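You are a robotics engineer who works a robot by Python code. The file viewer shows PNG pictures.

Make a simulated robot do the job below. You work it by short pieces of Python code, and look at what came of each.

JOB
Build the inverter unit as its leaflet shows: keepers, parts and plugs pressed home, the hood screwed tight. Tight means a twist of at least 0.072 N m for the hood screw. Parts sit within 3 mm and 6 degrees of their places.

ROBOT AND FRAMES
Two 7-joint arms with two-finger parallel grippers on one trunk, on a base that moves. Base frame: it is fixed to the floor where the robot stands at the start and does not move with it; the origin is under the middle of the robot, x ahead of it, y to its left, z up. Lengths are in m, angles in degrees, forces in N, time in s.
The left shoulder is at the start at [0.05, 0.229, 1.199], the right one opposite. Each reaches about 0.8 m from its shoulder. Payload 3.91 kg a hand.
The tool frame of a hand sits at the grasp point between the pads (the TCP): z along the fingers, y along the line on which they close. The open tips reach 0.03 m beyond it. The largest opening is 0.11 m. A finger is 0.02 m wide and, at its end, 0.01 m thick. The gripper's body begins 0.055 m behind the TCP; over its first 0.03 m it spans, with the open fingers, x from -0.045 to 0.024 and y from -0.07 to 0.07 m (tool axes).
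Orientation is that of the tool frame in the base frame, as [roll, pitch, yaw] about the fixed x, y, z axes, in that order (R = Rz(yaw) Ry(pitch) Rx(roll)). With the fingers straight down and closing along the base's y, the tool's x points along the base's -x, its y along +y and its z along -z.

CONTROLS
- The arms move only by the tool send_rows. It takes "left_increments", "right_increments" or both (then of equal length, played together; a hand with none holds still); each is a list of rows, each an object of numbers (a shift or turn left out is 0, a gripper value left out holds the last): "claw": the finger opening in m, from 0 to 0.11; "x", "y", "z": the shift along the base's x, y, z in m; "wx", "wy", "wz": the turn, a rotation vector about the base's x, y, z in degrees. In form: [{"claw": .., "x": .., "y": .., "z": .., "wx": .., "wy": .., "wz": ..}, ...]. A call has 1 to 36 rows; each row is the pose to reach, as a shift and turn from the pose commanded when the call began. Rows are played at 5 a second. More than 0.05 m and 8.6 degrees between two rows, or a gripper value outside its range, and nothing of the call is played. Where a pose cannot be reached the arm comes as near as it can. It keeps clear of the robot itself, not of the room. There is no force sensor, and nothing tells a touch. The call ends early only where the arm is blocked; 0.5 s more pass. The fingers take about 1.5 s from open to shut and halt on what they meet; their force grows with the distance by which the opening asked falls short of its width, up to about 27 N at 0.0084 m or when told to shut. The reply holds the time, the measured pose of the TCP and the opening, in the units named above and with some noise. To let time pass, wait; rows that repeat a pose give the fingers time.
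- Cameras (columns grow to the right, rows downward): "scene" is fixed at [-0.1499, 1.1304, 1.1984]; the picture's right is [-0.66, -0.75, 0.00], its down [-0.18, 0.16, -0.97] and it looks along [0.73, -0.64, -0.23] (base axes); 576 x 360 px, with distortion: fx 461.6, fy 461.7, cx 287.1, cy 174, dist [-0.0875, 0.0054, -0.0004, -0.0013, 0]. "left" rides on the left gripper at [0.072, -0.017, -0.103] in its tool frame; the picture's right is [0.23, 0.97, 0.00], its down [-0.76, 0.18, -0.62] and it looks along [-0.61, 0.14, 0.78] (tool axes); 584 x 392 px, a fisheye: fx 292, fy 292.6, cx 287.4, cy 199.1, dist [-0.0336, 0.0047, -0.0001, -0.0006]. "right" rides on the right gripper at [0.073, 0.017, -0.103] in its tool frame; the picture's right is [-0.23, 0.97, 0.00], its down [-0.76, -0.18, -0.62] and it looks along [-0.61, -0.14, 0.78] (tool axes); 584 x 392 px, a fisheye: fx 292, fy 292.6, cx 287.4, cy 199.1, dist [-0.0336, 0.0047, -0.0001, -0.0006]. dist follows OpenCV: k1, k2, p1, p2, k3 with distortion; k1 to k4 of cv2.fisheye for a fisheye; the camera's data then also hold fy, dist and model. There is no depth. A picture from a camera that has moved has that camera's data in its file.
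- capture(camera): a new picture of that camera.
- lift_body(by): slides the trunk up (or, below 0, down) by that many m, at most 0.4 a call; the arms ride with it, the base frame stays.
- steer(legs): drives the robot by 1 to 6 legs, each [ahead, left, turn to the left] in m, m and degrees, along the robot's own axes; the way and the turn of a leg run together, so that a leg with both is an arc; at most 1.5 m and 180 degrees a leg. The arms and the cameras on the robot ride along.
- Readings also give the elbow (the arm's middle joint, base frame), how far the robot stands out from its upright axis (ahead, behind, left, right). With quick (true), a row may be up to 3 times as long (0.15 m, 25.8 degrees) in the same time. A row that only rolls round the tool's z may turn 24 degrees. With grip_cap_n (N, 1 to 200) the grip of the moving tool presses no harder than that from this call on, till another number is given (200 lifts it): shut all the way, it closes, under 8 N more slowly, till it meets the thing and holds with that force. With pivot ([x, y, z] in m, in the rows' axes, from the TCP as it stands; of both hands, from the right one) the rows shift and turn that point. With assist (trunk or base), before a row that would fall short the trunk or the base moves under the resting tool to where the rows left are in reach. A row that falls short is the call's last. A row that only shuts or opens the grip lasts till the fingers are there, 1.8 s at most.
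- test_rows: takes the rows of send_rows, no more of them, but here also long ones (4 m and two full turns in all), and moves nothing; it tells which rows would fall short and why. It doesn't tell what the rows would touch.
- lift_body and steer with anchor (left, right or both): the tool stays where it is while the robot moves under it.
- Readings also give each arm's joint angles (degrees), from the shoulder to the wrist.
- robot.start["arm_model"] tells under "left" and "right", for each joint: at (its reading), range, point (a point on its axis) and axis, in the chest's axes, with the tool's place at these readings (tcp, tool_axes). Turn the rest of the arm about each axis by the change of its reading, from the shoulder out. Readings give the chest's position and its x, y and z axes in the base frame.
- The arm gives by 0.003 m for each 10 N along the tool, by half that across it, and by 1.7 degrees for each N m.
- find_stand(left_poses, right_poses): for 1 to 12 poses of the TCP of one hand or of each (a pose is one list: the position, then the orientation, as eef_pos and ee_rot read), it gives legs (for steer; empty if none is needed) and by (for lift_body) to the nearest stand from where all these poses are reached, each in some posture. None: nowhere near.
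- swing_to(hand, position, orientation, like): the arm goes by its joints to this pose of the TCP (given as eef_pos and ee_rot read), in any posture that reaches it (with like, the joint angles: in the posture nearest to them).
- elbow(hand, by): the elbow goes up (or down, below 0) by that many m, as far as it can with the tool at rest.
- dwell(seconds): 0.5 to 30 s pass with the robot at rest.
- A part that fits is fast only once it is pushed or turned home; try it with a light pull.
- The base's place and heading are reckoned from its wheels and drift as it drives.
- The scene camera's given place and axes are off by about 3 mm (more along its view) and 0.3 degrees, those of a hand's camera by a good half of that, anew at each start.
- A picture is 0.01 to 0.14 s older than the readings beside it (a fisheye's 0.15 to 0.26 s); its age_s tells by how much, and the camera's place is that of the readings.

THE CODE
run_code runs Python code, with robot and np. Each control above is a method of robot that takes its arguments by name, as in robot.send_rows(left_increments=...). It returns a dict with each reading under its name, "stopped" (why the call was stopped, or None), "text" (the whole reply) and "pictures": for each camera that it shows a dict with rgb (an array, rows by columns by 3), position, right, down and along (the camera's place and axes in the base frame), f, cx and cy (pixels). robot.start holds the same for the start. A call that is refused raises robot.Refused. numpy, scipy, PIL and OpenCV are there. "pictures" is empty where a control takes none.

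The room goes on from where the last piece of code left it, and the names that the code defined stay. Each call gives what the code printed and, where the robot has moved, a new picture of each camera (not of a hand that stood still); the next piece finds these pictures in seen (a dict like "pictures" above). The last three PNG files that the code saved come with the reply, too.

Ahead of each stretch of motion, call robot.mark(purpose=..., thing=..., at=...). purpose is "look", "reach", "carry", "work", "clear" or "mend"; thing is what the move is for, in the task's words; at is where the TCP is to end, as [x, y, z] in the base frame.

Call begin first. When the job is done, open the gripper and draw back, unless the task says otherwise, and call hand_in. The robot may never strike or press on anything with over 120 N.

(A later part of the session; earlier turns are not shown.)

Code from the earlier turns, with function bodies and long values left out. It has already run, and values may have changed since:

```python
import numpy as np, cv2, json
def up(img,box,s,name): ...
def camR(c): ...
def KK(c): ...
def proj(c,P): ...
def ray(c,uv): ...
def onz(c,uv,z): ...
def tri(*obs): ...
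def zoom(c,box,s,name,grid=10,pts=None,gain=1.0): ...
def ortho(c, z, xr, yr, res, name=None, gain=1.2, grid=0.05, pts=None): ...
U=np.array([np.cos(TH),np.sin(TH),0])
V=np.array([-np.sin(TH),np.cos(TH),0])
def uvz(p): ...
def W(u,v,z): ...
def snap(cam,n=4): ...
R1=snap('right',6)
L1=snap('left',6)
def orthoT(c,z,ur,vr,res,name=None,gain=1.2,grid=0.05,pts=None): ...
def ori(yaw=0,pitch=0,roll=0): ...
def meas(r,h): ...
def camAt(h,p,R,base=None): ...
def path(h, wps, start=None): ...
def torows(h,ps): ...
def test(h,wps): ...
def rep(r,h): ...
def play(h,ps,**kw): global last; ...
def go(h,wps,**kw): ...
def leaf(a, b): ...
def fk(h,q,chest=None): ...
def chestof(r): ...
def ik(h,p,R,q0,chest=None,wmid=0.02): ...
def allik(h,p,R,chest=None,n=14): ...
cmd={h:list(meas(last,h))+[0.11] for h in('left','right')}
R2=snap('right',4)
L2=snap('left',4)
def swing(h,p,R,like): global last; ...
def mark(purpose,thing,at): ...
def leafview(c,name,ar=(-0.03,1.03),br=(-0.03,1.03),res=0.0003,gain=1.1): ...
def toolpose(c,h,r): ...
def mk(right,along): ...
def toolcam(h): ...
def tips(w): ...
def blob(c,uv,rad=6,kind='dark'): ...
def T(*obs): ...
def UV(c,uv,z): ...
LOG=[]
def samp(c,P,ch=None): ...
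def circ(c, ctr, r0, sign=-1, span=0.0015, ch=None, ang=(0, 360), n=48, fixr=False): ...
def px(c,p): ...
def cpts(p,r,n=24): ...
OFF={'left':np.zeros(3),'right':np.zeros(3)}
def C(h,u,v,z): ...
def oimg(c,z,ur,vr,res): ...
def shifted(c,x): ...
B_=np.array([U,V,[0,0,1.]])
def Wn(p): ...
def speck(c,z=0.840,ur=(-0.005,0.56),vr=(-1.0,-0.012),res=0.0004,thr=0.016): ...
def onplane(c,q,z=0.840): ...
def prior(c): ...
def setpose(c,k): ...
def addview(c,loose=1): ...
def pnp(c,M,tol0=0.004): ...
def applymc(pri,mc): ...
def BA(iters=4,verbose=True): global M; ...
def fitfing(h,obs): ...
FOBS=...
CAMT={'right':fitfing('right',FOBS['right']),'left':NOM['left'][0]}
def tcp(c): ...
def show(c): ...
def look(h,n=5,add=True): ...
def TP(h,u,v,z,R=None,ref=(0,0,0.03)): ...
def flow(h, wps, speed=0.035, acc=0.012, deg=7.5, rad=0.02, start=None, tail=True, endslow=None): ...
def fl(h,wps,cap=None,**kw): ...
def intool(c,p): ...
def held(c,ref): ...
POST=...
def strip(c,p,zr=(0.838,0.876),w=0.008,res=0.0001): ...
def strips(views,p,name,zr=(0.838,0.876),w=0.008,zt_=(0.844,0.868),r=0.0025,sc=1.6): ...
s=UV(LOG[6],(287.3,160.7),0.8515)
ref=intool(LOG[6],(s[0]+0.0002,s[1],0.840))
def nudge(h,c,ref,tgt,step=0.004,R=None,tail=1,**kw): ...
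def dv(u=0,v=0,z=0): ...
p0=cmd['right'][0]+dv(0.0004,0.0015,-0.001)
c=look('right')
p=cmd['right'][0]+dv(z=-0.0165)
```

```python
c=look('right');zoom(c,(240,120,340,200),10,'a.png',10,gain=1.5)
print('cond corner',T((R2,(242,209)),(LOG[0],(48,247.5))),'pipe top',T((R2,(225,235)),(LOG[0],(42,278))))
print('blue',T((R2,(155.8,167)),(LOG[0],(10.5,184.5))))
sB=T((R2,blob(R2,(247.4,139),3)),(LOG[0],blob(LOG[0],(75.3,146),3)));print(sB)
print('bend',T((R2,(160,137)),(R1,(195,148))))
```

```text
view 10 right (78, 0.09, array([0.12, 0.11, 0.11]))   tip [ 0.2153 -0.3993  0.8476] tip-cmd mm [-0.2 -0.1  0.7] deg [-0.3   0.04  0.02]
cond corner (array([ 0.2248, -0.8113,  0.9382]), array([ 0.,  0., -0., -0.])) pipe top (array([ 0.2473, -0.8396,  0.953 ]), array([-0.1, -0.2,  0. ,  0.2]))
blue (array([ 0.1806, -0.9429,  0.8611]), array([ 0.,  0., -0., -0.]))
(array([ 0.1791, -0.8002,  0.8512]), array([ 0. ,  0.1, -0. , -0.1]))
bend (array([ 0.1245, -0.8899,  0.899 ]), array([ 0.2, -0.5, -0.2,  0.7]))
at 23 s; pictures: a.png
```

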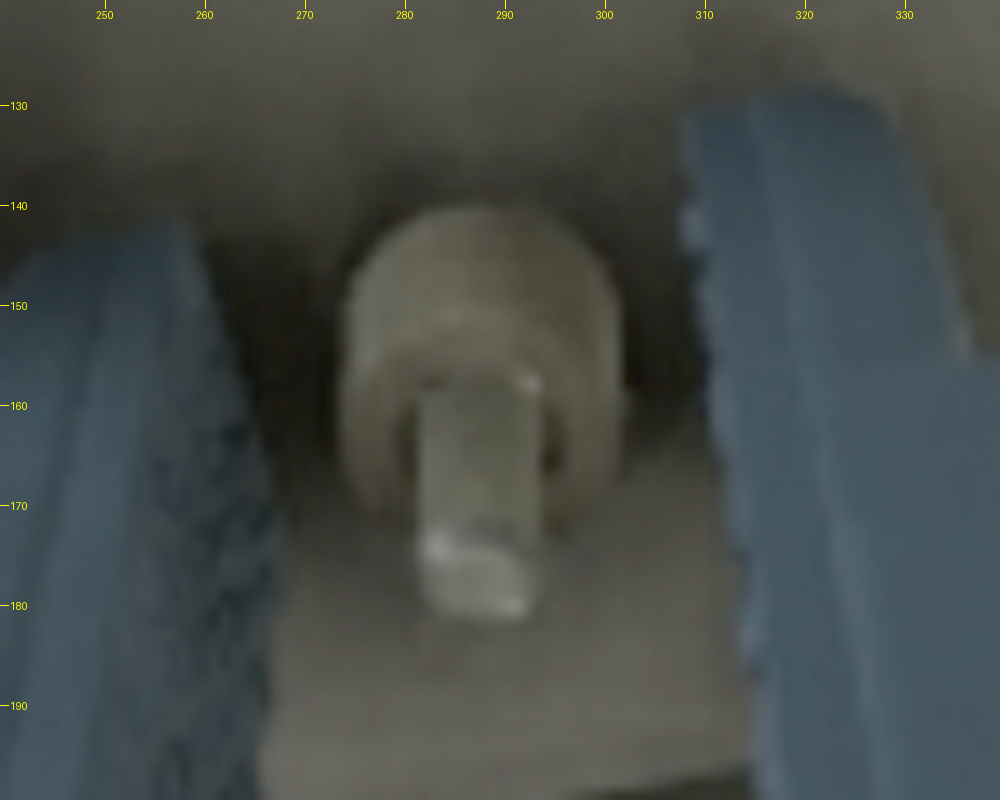

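```python
OFF['right']=dv(0.0008,0,0.002)
Rp=ori(pitch=8);p=TP('right',0.178,-0.8002,0.8455,Rp);mark('reach','spacer',p)
p0=cmd['right'][0]
fl('right',[(p0+dv(z=0.06),None,None),(p+dv(z=0.065,u=-0.004),Rp,0.03),(p,None,None)],rad=0.03)
c=look('right');s2,r_,e=circ(c,(0.1791,-0.8002,0.8515),0.007,span=0.001);print(s2,r_,e)
zoom(c,(250,120,330,200),12,'a.png',10,gain=1.5,pts=proj(c,cpts(s2,0.007)))
```

```text
right t 26.9 uvz [ 0.1752 -0.7994  0.8736] err mm [2.2 0.8 0.4] rot err [ 0.  -0.1  0. ] grip 0.0298 stop None q [95.0, 81.5, -106.8, 118.8, -100.3, 72.8, -141.1]
  view 11 right (49, 0.12, array([0.21, 0.17, 0.22]))   tip [ 0.1788 -0.8011  0.8462] tip-cmd mm [ 1.6 -0.9  2.7] deg [ 0.03 -0.14 -0.01]
[ 0.17952063 -0.80024519  0.8515    ] 0.007053858071225481 0.2678898289877476
at 27 s; pictures: scene, right, a.png
```

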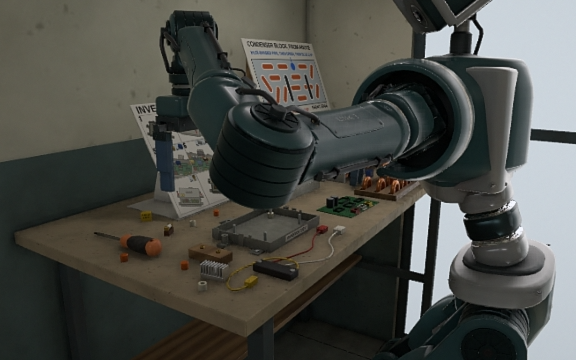

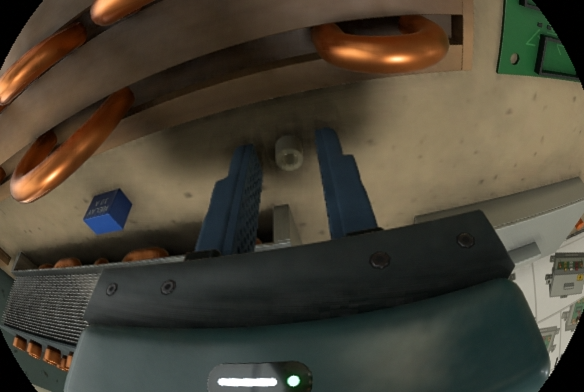

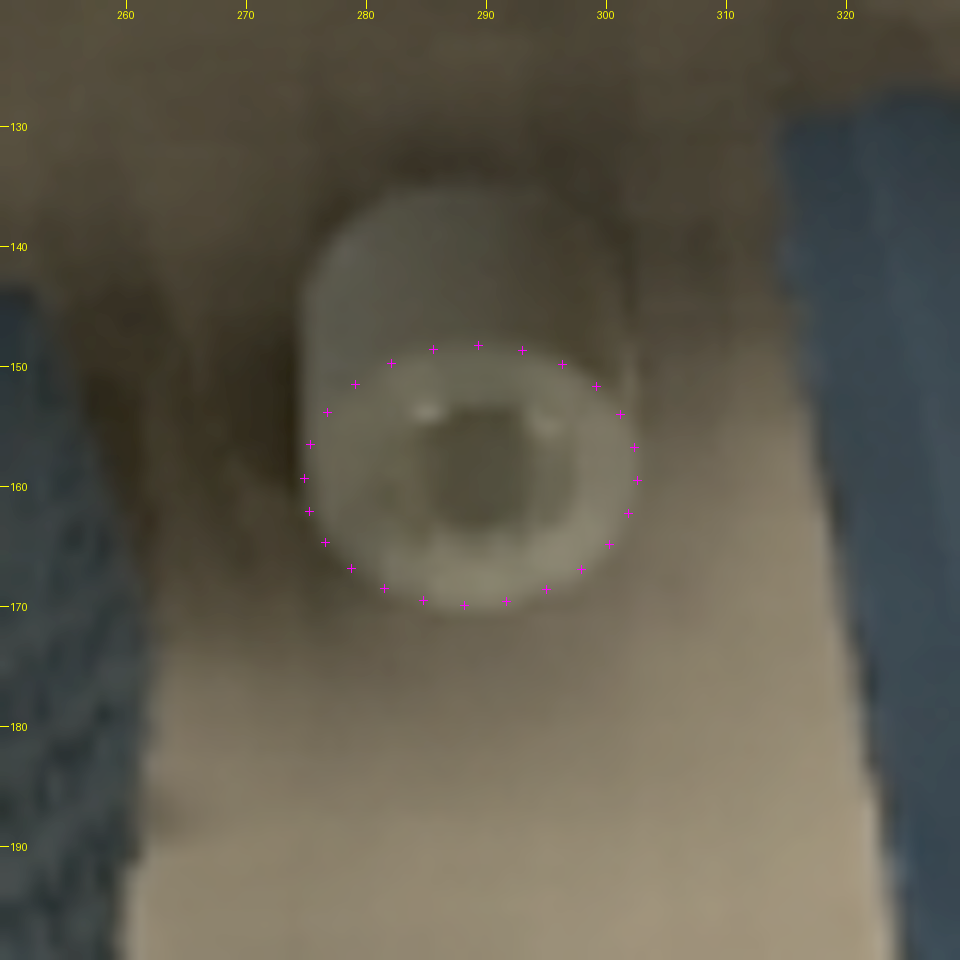

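```python
go('right',[(None,None,0.0)]);c2=look('right')
ref=intool(c2,(0.1795,-0.8002,0.840));print(ref);ref[1]=0.0002
OFF['right']=dv(0.0008,0.0005,0.002)
p=TP('right',*POST['FR'],0.873,ref=ref);mark('carry','spacer',p-dv(z=0.028))
p0=cmd['right'][0]
fl('right',[(p0+dv(z=0.06),None,None),(TP('right',0.18,-0.66,0.905,ref=ref),None,None),(p+dv(z=0.022),None,None),(p,None,None)],rad=0.025)
c=look('right');print(held(c,ref))
zoom(c,(240,100,340,190),11,'a.png',10,gain=1.5,pts=proj(c,[W(*POST['FR'],z) for z in(0.844,0.868)]+[W(*held(c,ref)),W(*held(c,ref))+dv(z=0.0115)]))
strips([LOG[i] for i in(4,6,7,10,-1)],POST['FR'],'b.png',r=0.0029)
```

```text
right t 27.7 uvz [ 0.1751 -0.7995  0.8734] err mm [2.1 0.7 0.2] rot err [ 0.  -0.1  0. ] grip 0.0131 stop None q [95.0, 81.5, -106.8, 118.8, -100.3, 72.8, -141.1]
  view 12 right (43, 0.08, array([0.21, 0.18, 0.21]))   tip [ 0.1788 -0.8013  0.8446] tip-cmd mm [ 1.6 -1.1  1.1] deg [ 0.04 -0.16 -0.04]
[1.57971908e-06 1.06679987e-03 3.46386094e-02]
right t 31.6 uvz [ 0.1316 -0.3998  0.9073] err mm [-0.3  0.4  2. ] rot err [ 0.1 -0.2  0. ] grip 0.0131 stop None q [97.5, 9.5, -101.4, 112.3, -95.1, 79.6, -76.7]
  view 13 right (81, 0.12, array([0.12, 0.12, 0.12]))   tip [ 0.1353 -0.4007  0.8786] tip-cmd mm [-0.8 -0.5  3. ] deg [-0.   -0.17 -0.1 ]
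[ 0.1359 -0.4005  0.874 ]
at 32 s; pictures: scene, right, a.png, b.png
```

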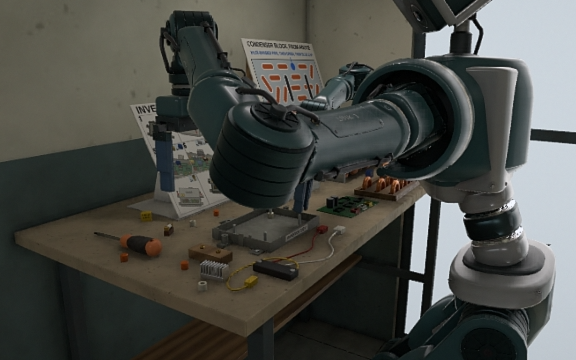

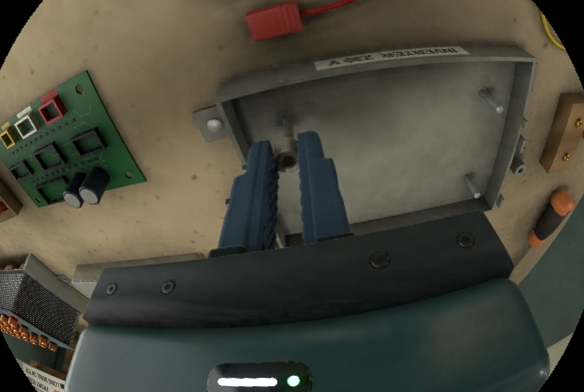

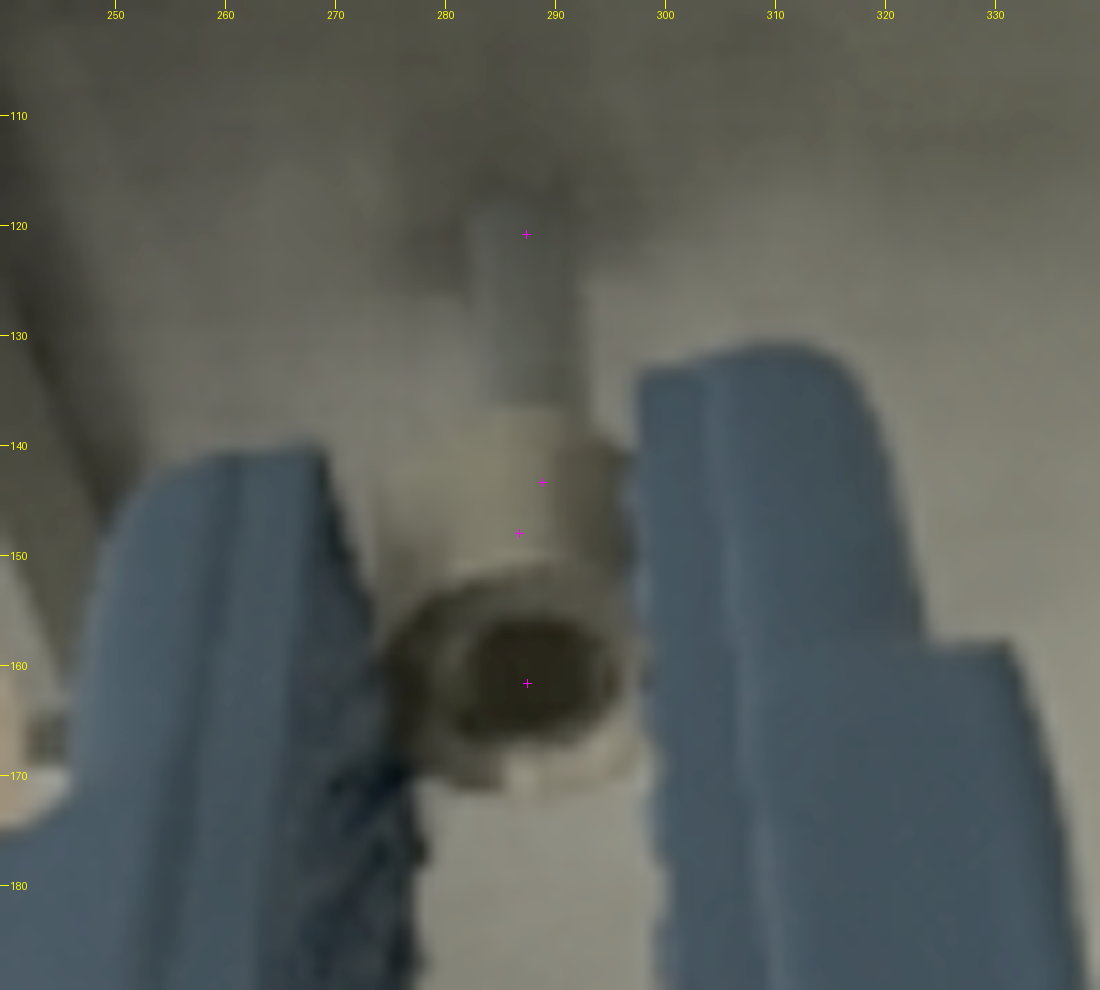

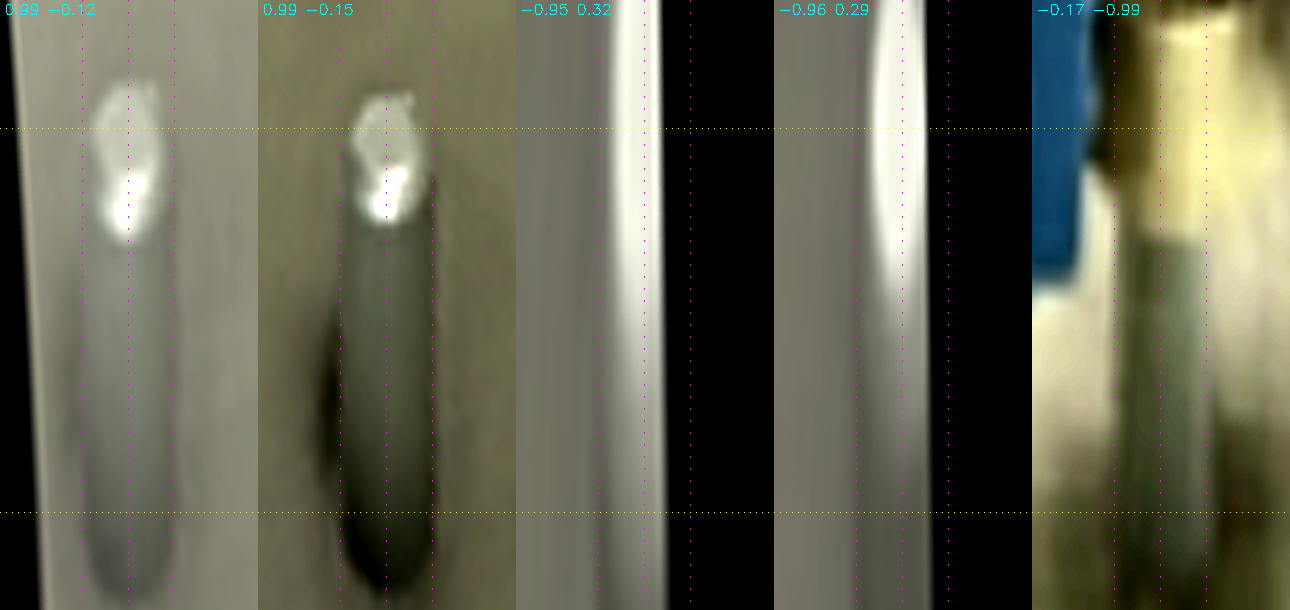

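```python
POST['FR']=np.array([0.1376,-0.3997])
def centre(h,c,ref,tgt,tol=0.0007,tries=3,gain=1.15):
    for i in range(tries):
        e=np.array(tgt)-held(c,ref)
        if i and np.hypot(*e[:2])<tol: break
        if i: e[2]=min(e[2],0)
        p=cmd[h][0]+dv(e[0]*gain,e[1]*gain,e[2]);ps=path(h,[(p,None,None,0.004)]);play(h,ps+[ps[-1]])
        c=look(h);print('   held',held(c,ref),'miss mm',((held(c,ref)-np.array(tgt))*1000).round(1))
    return c,np.hypot(*(np.array(tgt)-held(c,ref))[:2])
c,e=centre('right',c,ref,(*POST['FR'],0.8695))
if e<0.0009:
    p0=cmd['right'][0];dz=held(c,ref)[2]-0.8435
    go('right',[(p0+dv(z=-0.008),None,None,0.003),(p0+dv(z=-dz),None,None,0.006),(None,None,None)])
    c=look('right');print(held(c,ref))
zoom(c,(240,110,340,200),10,'a.png',10,gain=1.5)
```

```text
right t 32.3 uvz [ 0.1344 -0.3993  0.9007] err mm [ 0.6  0.  -0.1] rot err [ 0.  -0.1  0. ] grip 0.0131 stop None q [96.9, 9.2, -101.9, 111.5, -95.6, 79.2, -77.0]
  view 14 right (76, 0.12, array([0.12, 0.12, 0.13]))   tip [ 0.1378 -0.3997  0.8739] tip-cmd mm [-0.3 -0.4  2.8] deg [ 0.01 -0.15 -0.06]
   held [ 0.1384 -0.3995  0.8693] miss mm [ 0.8  0.2 -0.2]
right t 32.8 uvz [ 0.1325 -0.3989  0.9018] err mm [-0.4  0.6  1. ] rot err [ 0.1 -0.2  0. ] grip 0.0131 stop None q [97.0, 9.1, -101.8, 111.7, -95.6, 79.3, -76.8]
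  view 15 right (77, 0.1, array([0.12, 0.11, 0.12]))   tip [ 0.1379 -0.3996  0.8722] tip-cmd mm [ 0.8 -0.1  1.1] deg [ 0.02 -0.17 -0.04]
   held [ 0.1385 -0.3994  0.8676] miss mm [ 0.9  0.3 -1.9]
right t 33.3 uvz [ 0.1312 -0.3985  0.9009] err mm [-0.7  1.4  0.1] rot err [ 0.  -0.1  0. ] grip 0.0131 stop None q [96.9, 9.0, -101.9, 111.9, -95.7, 79.3, -76.5]
  view 16 right (69, 0.1, array([0.12, 0.12, 0.12]))   tip [ 0.1366 -0.3993  0.8727] tip-cmd mm [0.5 0.5 1.6] deg [ 0.02 -0.21 -0.02]
   held [ 0.1372 -0.3991  0.8681] miss mm [-0.4  0.6 -1.4]
right t 34.8 uvz [ 0.1321 -0.3983  0.8778] err mm [0.2 1.6 1.6] rot err [ 0.1 -0.2  0. ] grip 0.0131 stop None q [94.6, 8.6, -104.3, 111.1, -98.9, 77.5, -76.1]
  view 17 right (63, 0.12, array([0.11, 0.11, 0.12]))   tip [ 0.1367 -0.3997  0.8515] tip-cmd mm [0.6 0.1 5. ] deg [-0.03 -0.27 -0.01]
[ 0.1373 -0.3995  0.8469]
at 35 s; pictures: scene, right, a.png
```

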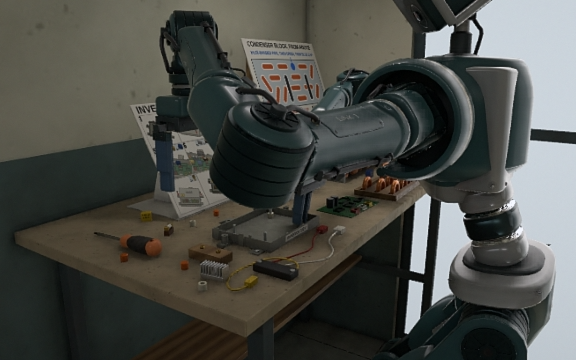

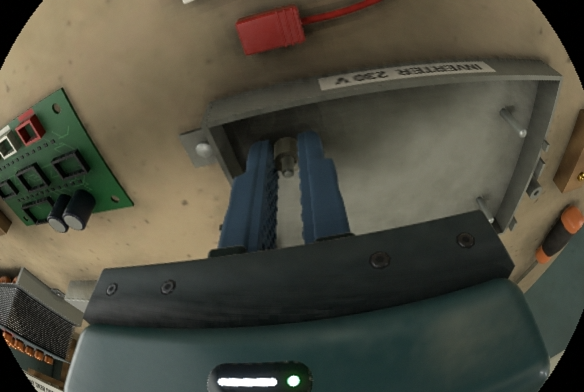

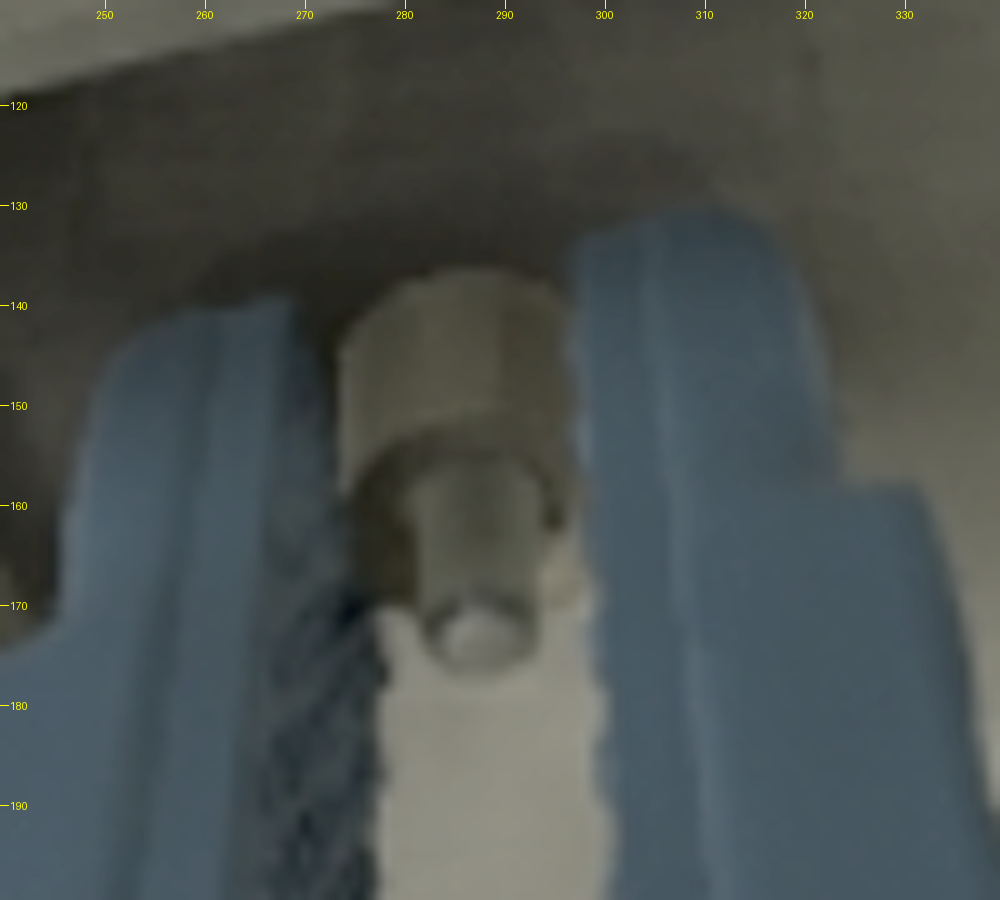

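```python
p0=cmd['right'][0];pB=TP('right',0.135,-0.595,0.93,ori());mark('clear','spacer',pB)
go('right',[(None,None,0.024)])
fl('right',[(p0+dv(z=0.065),None,None),(pB,ori(),0.05)],rad=0.03)
c=look('right');BA(2)
orthoT(c,0.842,(0.04,0.17),(-0.69,-0.50),0.00014,'a.png',grid=0.01)
```

```text
right t 35.4 uvz [ 0.1326 -0.3988  0.877 ] err mm [0.7 1.1 0.8] rot err [ 0.2 -0.2  0. ] grip 0.0238 stop None q [94.5, 8.5, -104.4, 111.1, -99.0, 77.4, -76.1]
right t 38.1 uvz [ 0.1345 -0.5957  0.9589] err mm [ 0.3 -0.2  0.9] rot err [ 0.1 -0.3  0.1] grip 0.0501 stop None q [103.4, 49.7, -97.9, 127.8, -82.0, 86.4, -102.9]
  view 18 right (84, 0.1, array([0.22, 0.15, 0.18]))   tip [ 0.1343 -0.5949  0.9304] tip-cmd mm [0.1 0.6 2.4] deg [ 0.13 -0.2   0.14]
pts 293 med 0.076 {'left': array([ 0.52, -0.23,  1.49, -0.03,  0.11, -0.07]), 'right': array([-0.65, -0.11,  0.3 , -0.08,  0.16, -0.03])}
  right 110 [0.8 0.  1. ] [ 0.01 -0.03 -0.04]
  right 111 [-0.4  0.   0.9] [-0.   -0.01 -0.03]
  right 102 [0.3 0.  1.3] [0.01 0.09 0.02]
  right 85 [-0.6  0.2 -0.1] [ 0.03 -0.1   0.04]
  right 56 [-0.1 -1.   0.9] [ 0.04 -0.03  0.01]
  right 57 [ 0.  -0.9 -0.5] [ 0.03 -0.07 -0.04]
  right 90 [-0.4  0.   0.2] [-0.01  0.05 -0.03]
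  right 85 [-0.4  0.7  1.4] [ 0.05 -0.03 -0.03]
  right 89 [ 1.3  0.2 -1.3] [-0.04 -0.01  0.01]
  right 78 [ 1.  -0.2 -0.1] [ 0.03 -0.02  0.03]
  right 67 [ 0.3 -0.5  1.5] [-0.1  -0.    0.01]
  right 93 [ 0.6  1.4 -0.3] [0.04 0.05 0.02]
at 38 s; pictures: scene, right, a.png
```

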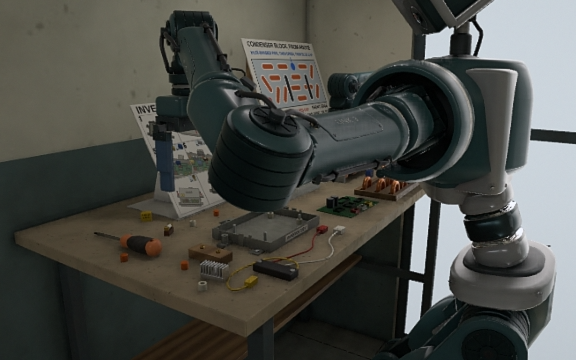

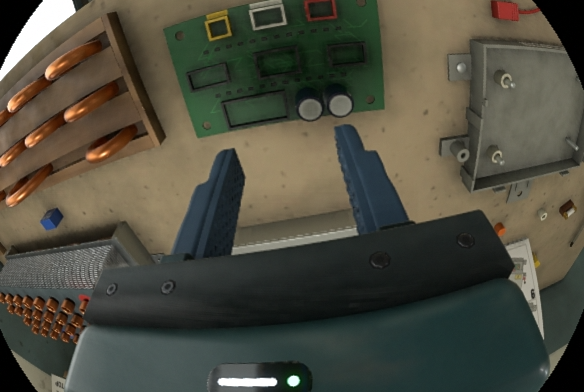

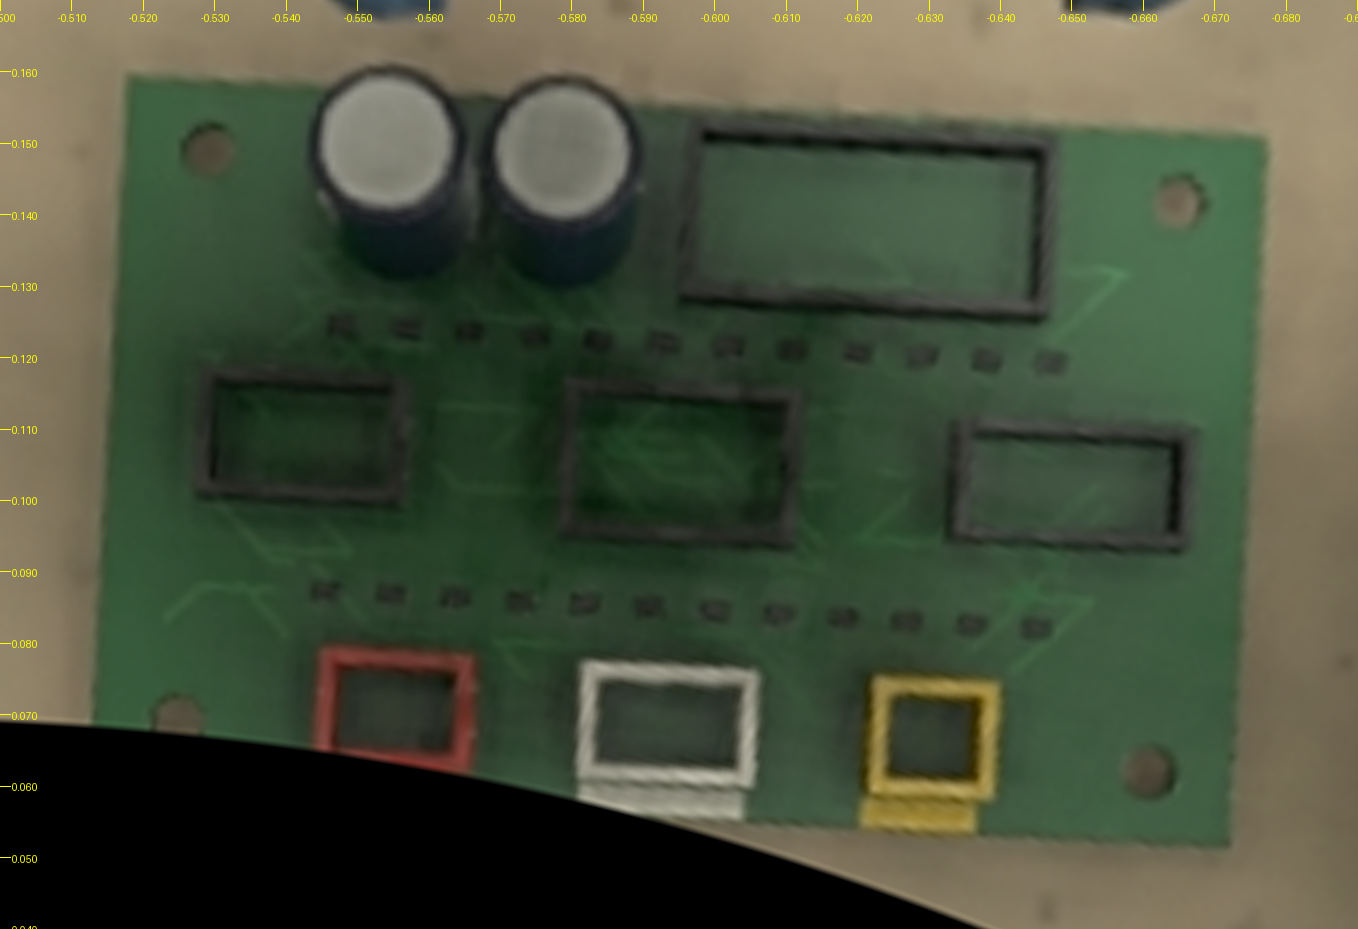

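```python
sC=UV(L2,blob(L2,(283,71.5),4),0.8515);print(sC,UV(L1,blob(L1,(272.5,101.5),3),0.8515))
OFF['left']=np.zeros(3)
p=TP('left',sC[0],sC[1],0.885,ori());test('left',[(p,ori(),0.03)])
mark('reach','spacer',p-dv(z=0.04))
fl('left',[(p+dv(z=0.02),ori(),0.03),(p,None,None)])
c=look('left')
zoom(c,(220,80,380,200),9,'a.png',10,gain=1.4,pts=proj(c,cpts(sC,0.007)))
zoom(L2,(165,100,200,160),14,'b.png',5,gain=1.5);zoom(L2,(370,145,410,195),14,'c.png',5,gain=1.5)
```

```text
[ 0.1082 -0.0461  0.8515] [ 0.1082 -0.0464  0.8515]
every row is in reach
left t 40.2 uvz [ 0.1074 -0.0454  0.9125] err mm [-0.8  0.7 -2.5] rot err [0.1 0.  0.1] grip 0.0304 stop None q [39.2, 92.7, -43.1, 126.2, 89.4, -85.6, 34.5]
  view 19 left (21, 0.16, array([0.28, 0.28, 0.28]))   tip [ 0.1096 -0.0453  0.8824] tip-cmd mm [ 1.4  0.8 -2.6] deg [ 0.02 -0.05  0.03]
at 40 s; pictures: scene, left, a.png, b.png, c.png
```

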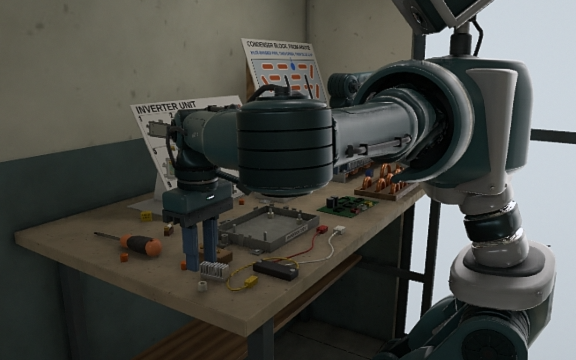

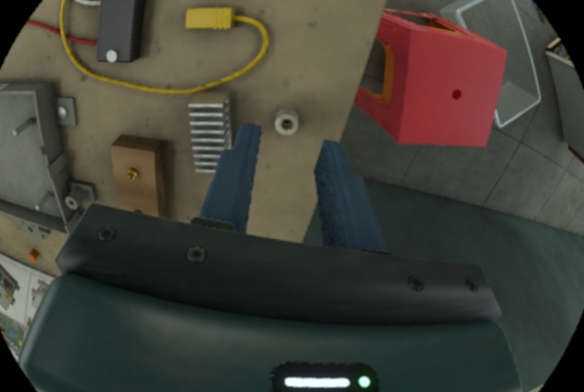

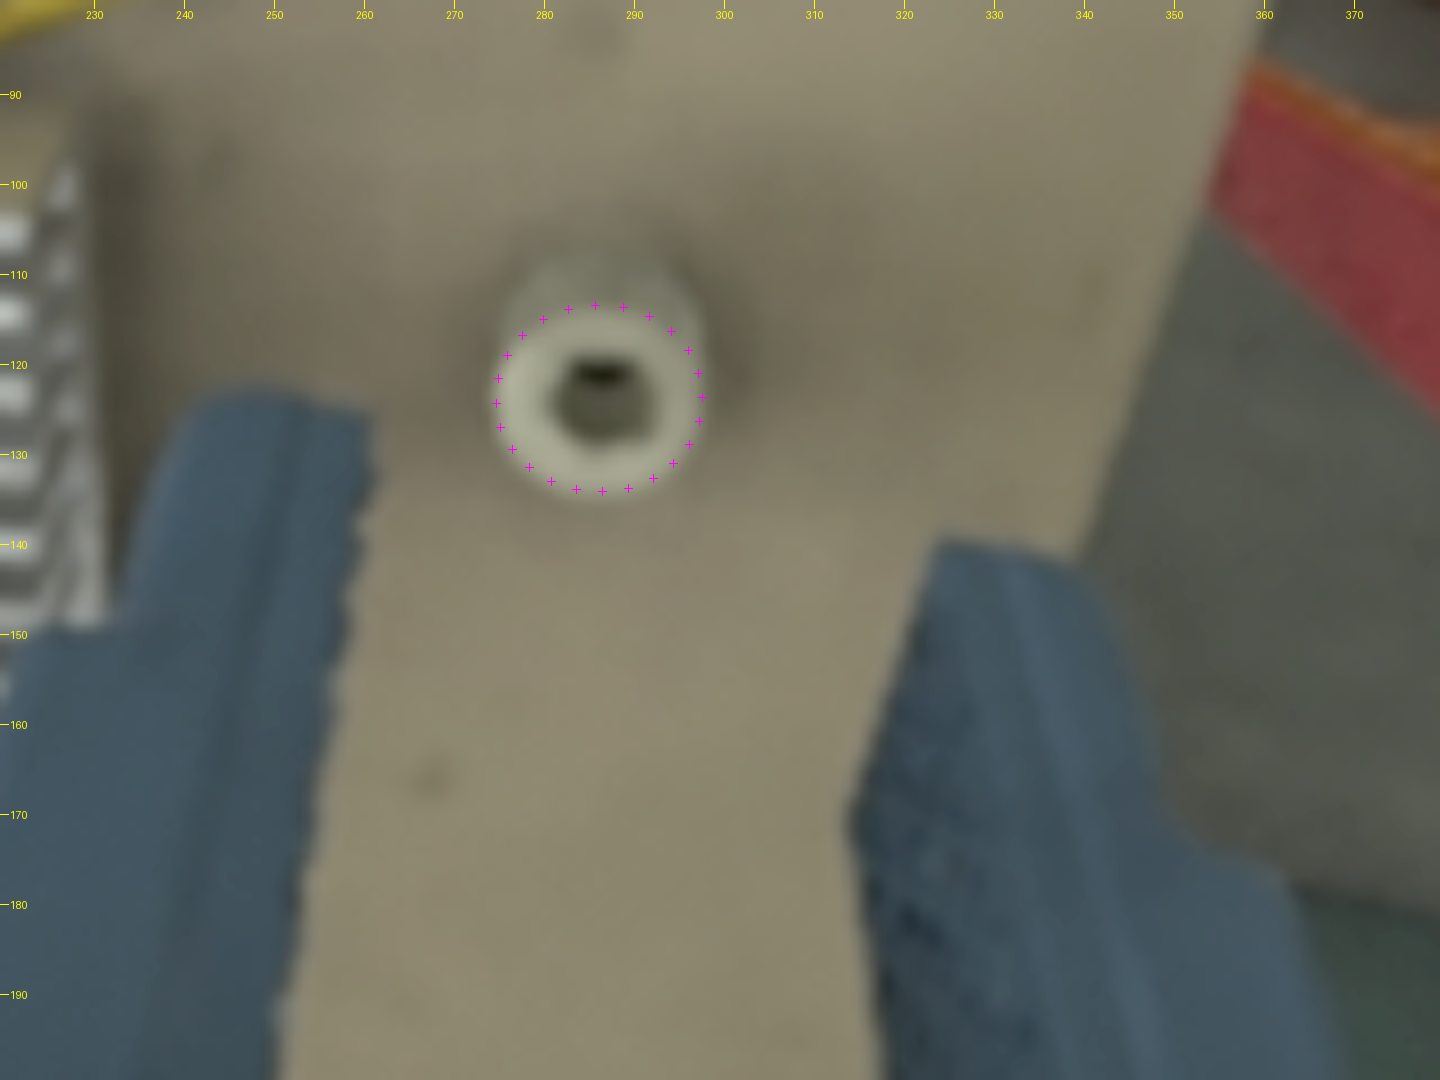

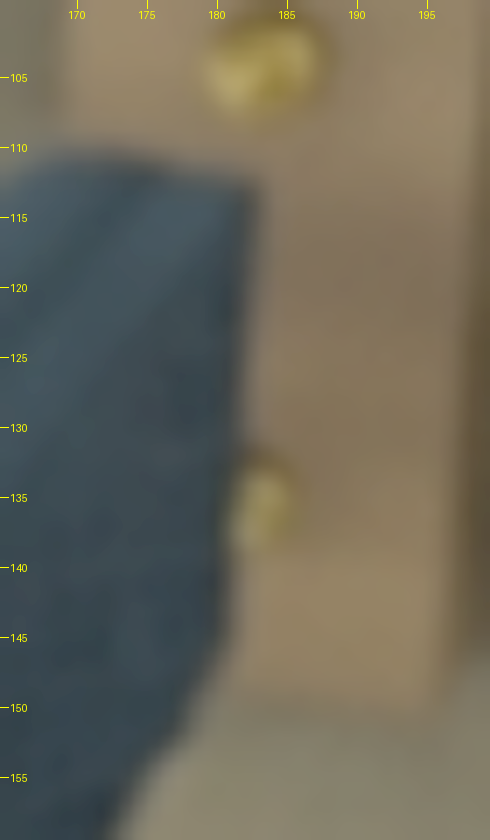

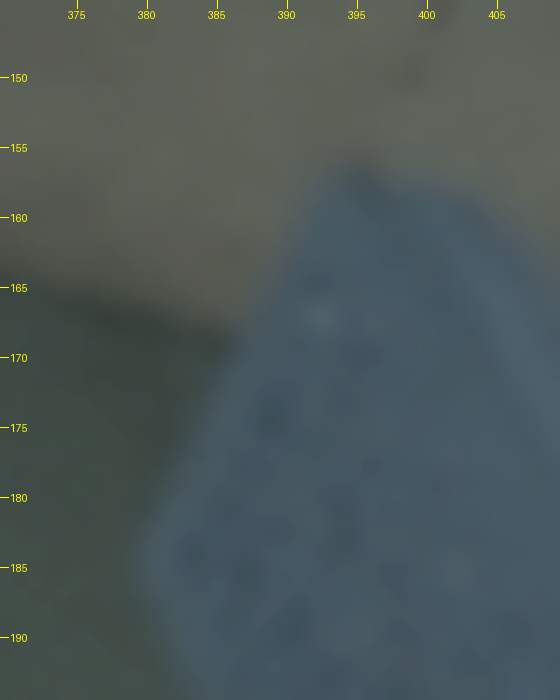

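```python
BA(2,False)
FOBS['left']=[(0.1102,1,-1,(183.3,112.0)),(0.1102,-1,-1,(181.0,145.3)),(0.1102,1,1,(392.8,156.0)),(0.1102,-1,1,(379.3,184)),(0.0304,1,-1,(261.2,125.6)),(0.0304,1,1,(323.3,139.2)),(0.0304,-1,1,(313.2,169.5))]
CAMT['left']=fitfing('left',FOBS['left']);CAMT['right']=fitfing('right',FOBS['right']);show(c)
sC,r_,e=circ(c,sC,0.007,span=0.001);print(sC,r_,e)
OFF['left']=c['off']
p=TP('left',sC[0],sC[1],0.8445);mark('reach','spacer',p)
fl('left',[(p,None,None)],acc=0.008)
c=look('left');s2,r_,e=circ(c,sC,0.007,span=0.001);print(s2,r_,e)
if e<0.5 and np.linalg.norm(s2[:2]-uvz(tcp(c)[0])[:2])<0.003:
    go('left',[(None,None,0.0)]);c2=look('left');ref=intool(c2,(s2[0],s2[1],0.840));print(ref)
    zoom(c2,(250,120,330,200),12,'b.png',10,gain=1.5,pts=proj(c2,cpts(s2,0.007)))
```

```text
left [  69.45  -16.98 -100.68    9.53    1.29] [-0.2  0.2  0.2 -0.2 -0.1  0.4  0.1  0.1 -0.  -0.1  0.2 -0.4 -0.1  0.2] BA says [  71.34  -16.32 -101.76]
right [  72.53   16.83 -101.56    9.39    1.82] [-0.3 -0.2 -0.1 -0.6  0.   0.4 -0.3 -0.8 -0.2  0.   0.1  0.7  0.1  0.
  0.  -0.3  0.5  0.6  0.1  0.1] BA says [  72.78   16.44 -102.73]
   tip [ 0.1066 -0.0451  0.8847] tip-cmd mm [-1.6  1.  -0.3] deg [ 0.02 -0.05  0.05]
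[ 0.1082117  -0.04599618  0.8515    ] 0.00703587988858668 0.16919845597396987
left t 41.5 uvz [ 0.109  -0.047   0.8742] err mm [-0.9  0.  -0.6] rot err [-0.  -0.   0.1] grip 0.0304 stop None q [35.3, 90.8, -46.7, 125.1, 83.9, -80.2, 35.1]
  view 20 left (17, 0.12, array([0.23, 0.23, 0.22]))   tip [ 0.1081 -0.0465  0.8455] tip-cmd mm [-1.7  0.5  0.7] deg [-0.04 -0.01  0.05]
[ 0.10826539 -0.04587258  0.8515    ] 0.007157714715589364 0.32415691446615796
left t 42.3 uvz [ 0.109  -0.047   0.8742] err mm [-0.9  0.  -0.6] rot err [-0.  -0.   0.1] grip 0.013 stop None q [35.3, 90.8, -46.7, 125.1, 83.9, -80.2, 35.1]
  view 21 left (15, 0.07, array([0.24, 0.27, 0.25]))   tip [ 0.108  -0.0456  0.8449] tip-cmd mm [-1.8  1.4  0.1] deg [ 0.01 -0.09  0.06]
[-0.00023994 -0.00023245  0.03489599]
at 42 s; pictures: scene, left, b.png
```

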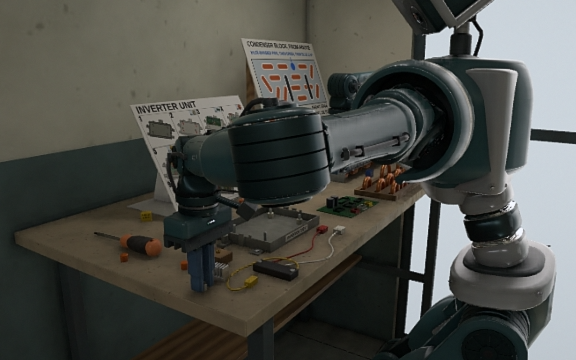

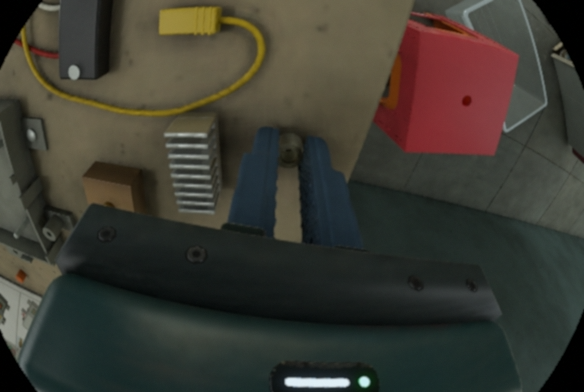

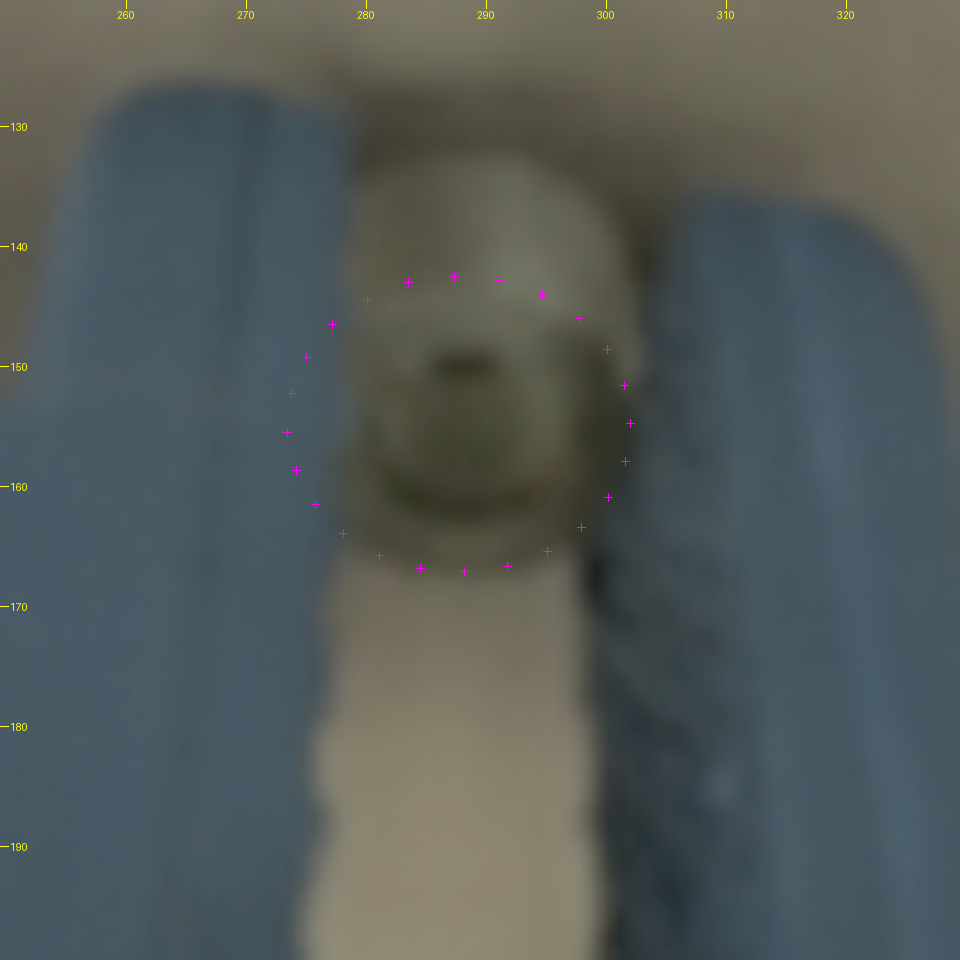

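```python
ref[1]=0.0001;ref[0]-=0.0001
POST['FL']=POST['FR']+[0,0.136];POST['BL']=POST['BR']+[0,0.136]
OFF['left']=dv(-0.0015,0.0005,0.0003)
p=TP('left',*POST['FL'],0.8735,ref=ref);mark('carry','spacer',p-dv(z=0.028));p0=cmd['left'][0]
fl('left',[(p0+dv(z=0.055),None,None),(p+dv(z=0.022),None,None),(p,None,None)],rad=0.022)
c=look('left');BA(2,False);show(c);print(held(c,ref))
zoom(c,(240,100,340,190),11,'a.png',10,gain=1.5,pts=proj(c,[W(*POST['FL'],z) for z in(0.844,0.868)]+[W(*held(c,ref)),W(*held(c,ref))+dv(z=0.0115)]))
strips([LOG[i] for i in(13,17,19,-1)],POST['FL'],'b.png',r=0.0029)
strips([LOG[i] for i in(7,10,13,-1)]+[L2],POST['BL'],'c.png',r=0.0029)
```

```text
left t 45.2 uvz [ 0.139  -0.2633  0.9087] err mm [0.2 1.  0.6] rot err [0.1 0.  0.1] grip 0.013 stop None q [67.5, 48.3, -69.8, 127.1, 79.9, -101.2, 75.1]
  view 22 left (30, 0.12, array([0.22, 0.18, 0.14]))   tip [ 0.1395 -0.2627  0.8801] tip-cmd mm [0.7 1.6 2. ] deg [-0.02  0.02  0.05]
   tip [ 0.1391 -0.2629  0.8801] tip-cmd mm [0.4 1.4 2. ] deg [-0.01 -0.    0.06]
[ 0.1395 -0.2628  0.8752]
at 45 s; pictures: scene, left, a.png, b.png, c.png
```

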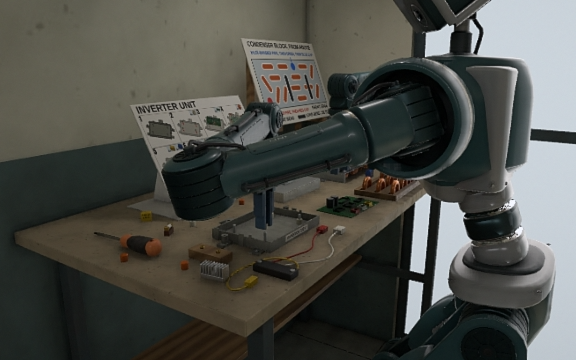

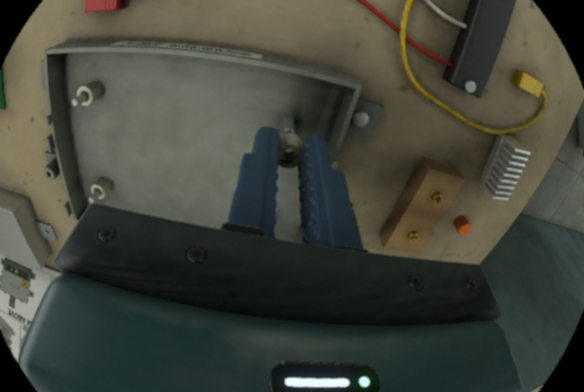

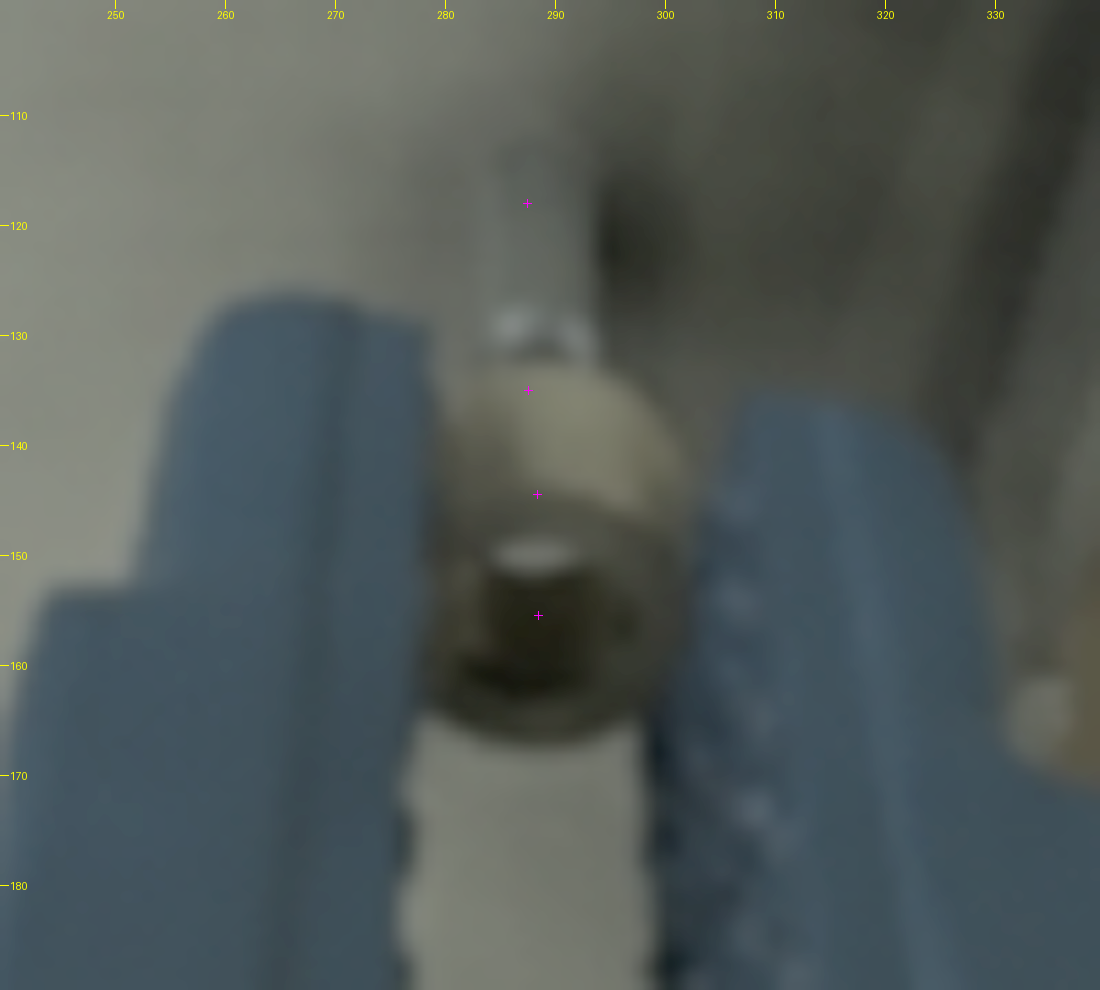

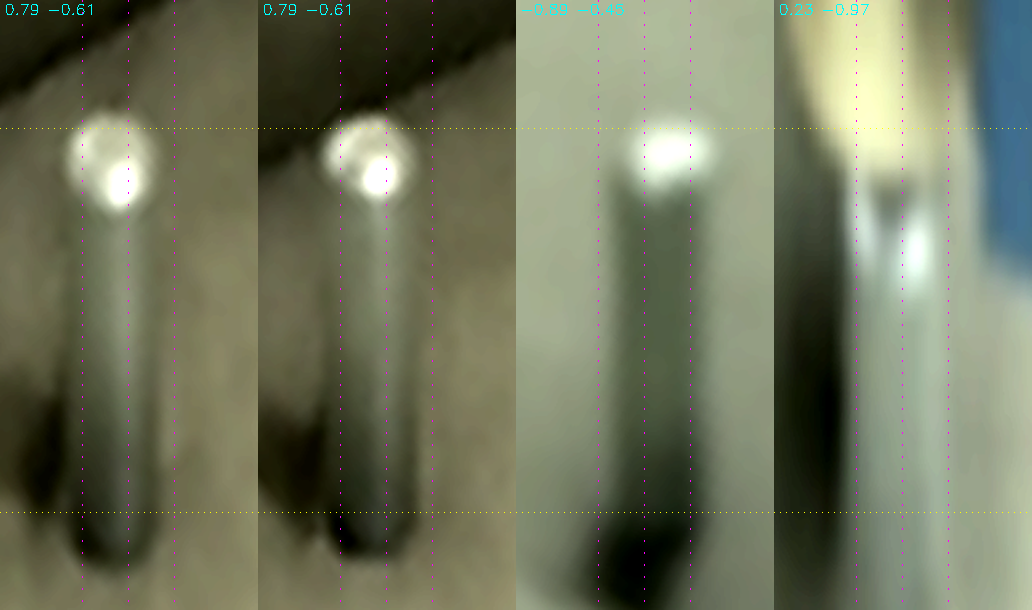

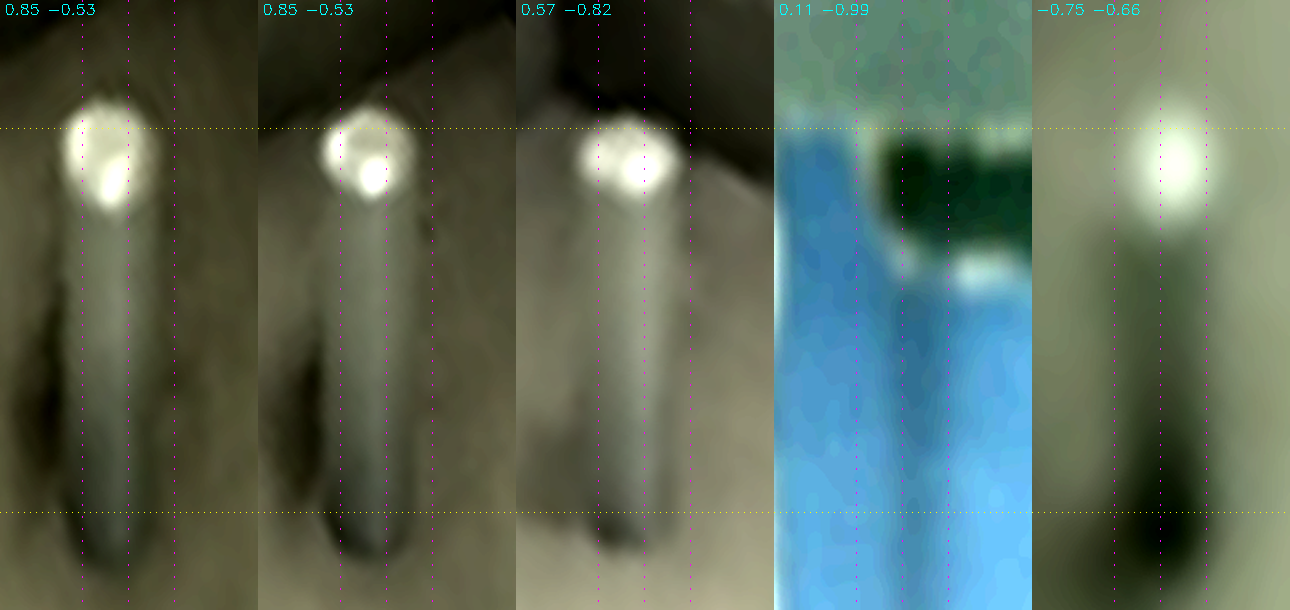

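```python
POST['FL']=np.array([0.1365,-0.2634]);POST['BL']=np.array([0.2164,-0.2632])
c,e=centre('left',c,ref,(*POST['FL'],0.8695),tol=0.001,gain=1.0)
if e<0.0011:
    p0=cmd['left'][0];dz=held(c,ref)[2]-0.8445
    go('left',[(p0+dv(z=-0.008),None,None,0.003),(p0+dv(z=-dz),None,None,0.006),(None,None,None)])
    c=look('left');print(held(c,ref))
zoom(c,(240,110,340,200),10,'a.png',10,gain=1.5)
```

```text
left t 45.9 uvz [ 0.1341 -0.2639  0.901 ] err mm [-1.7  1.  -1.4] rot err [-0.   0.1  0.1] grip 0.013 stop None q [66.6, 48.5, -70.3, 127.8, 78.8, -100.5, 75.6]
  view 23 left (34, 0.11, array([0.19, 0.17, 0.11]))   tip [ 0.1362 -0.2641  0.8747] tip-cmd mm [0.5 0.8 2.3] deg [-0.03 -0.04  0.04]
   held [ 0.1366 -0.264   0.8698] miss mm [ 0.1 -0.6  0.3]
left t 47.4 uvz [ 0.1364 -0.2646  0.8786] err mm [0.6 0.3 1.5] rot err [ 0.1 -0.1  0. ] grip 0.013 stop None q [64.0, 48.7, -72.2, 127.0, 74.9, -98.3, 74.7]
  view 24 left (21, 0.15, array([0.3 , 0.24, 0.29]))   tip [ 0.136  -0.2637  0.8534] tip-cmd mm [0.2 1.2 6.3] deg [ 0.18 -0.17  0.18]
[ 0.1363 -0.2636  0.8485]
at 47 s; pictures: scene, left, a.png
```

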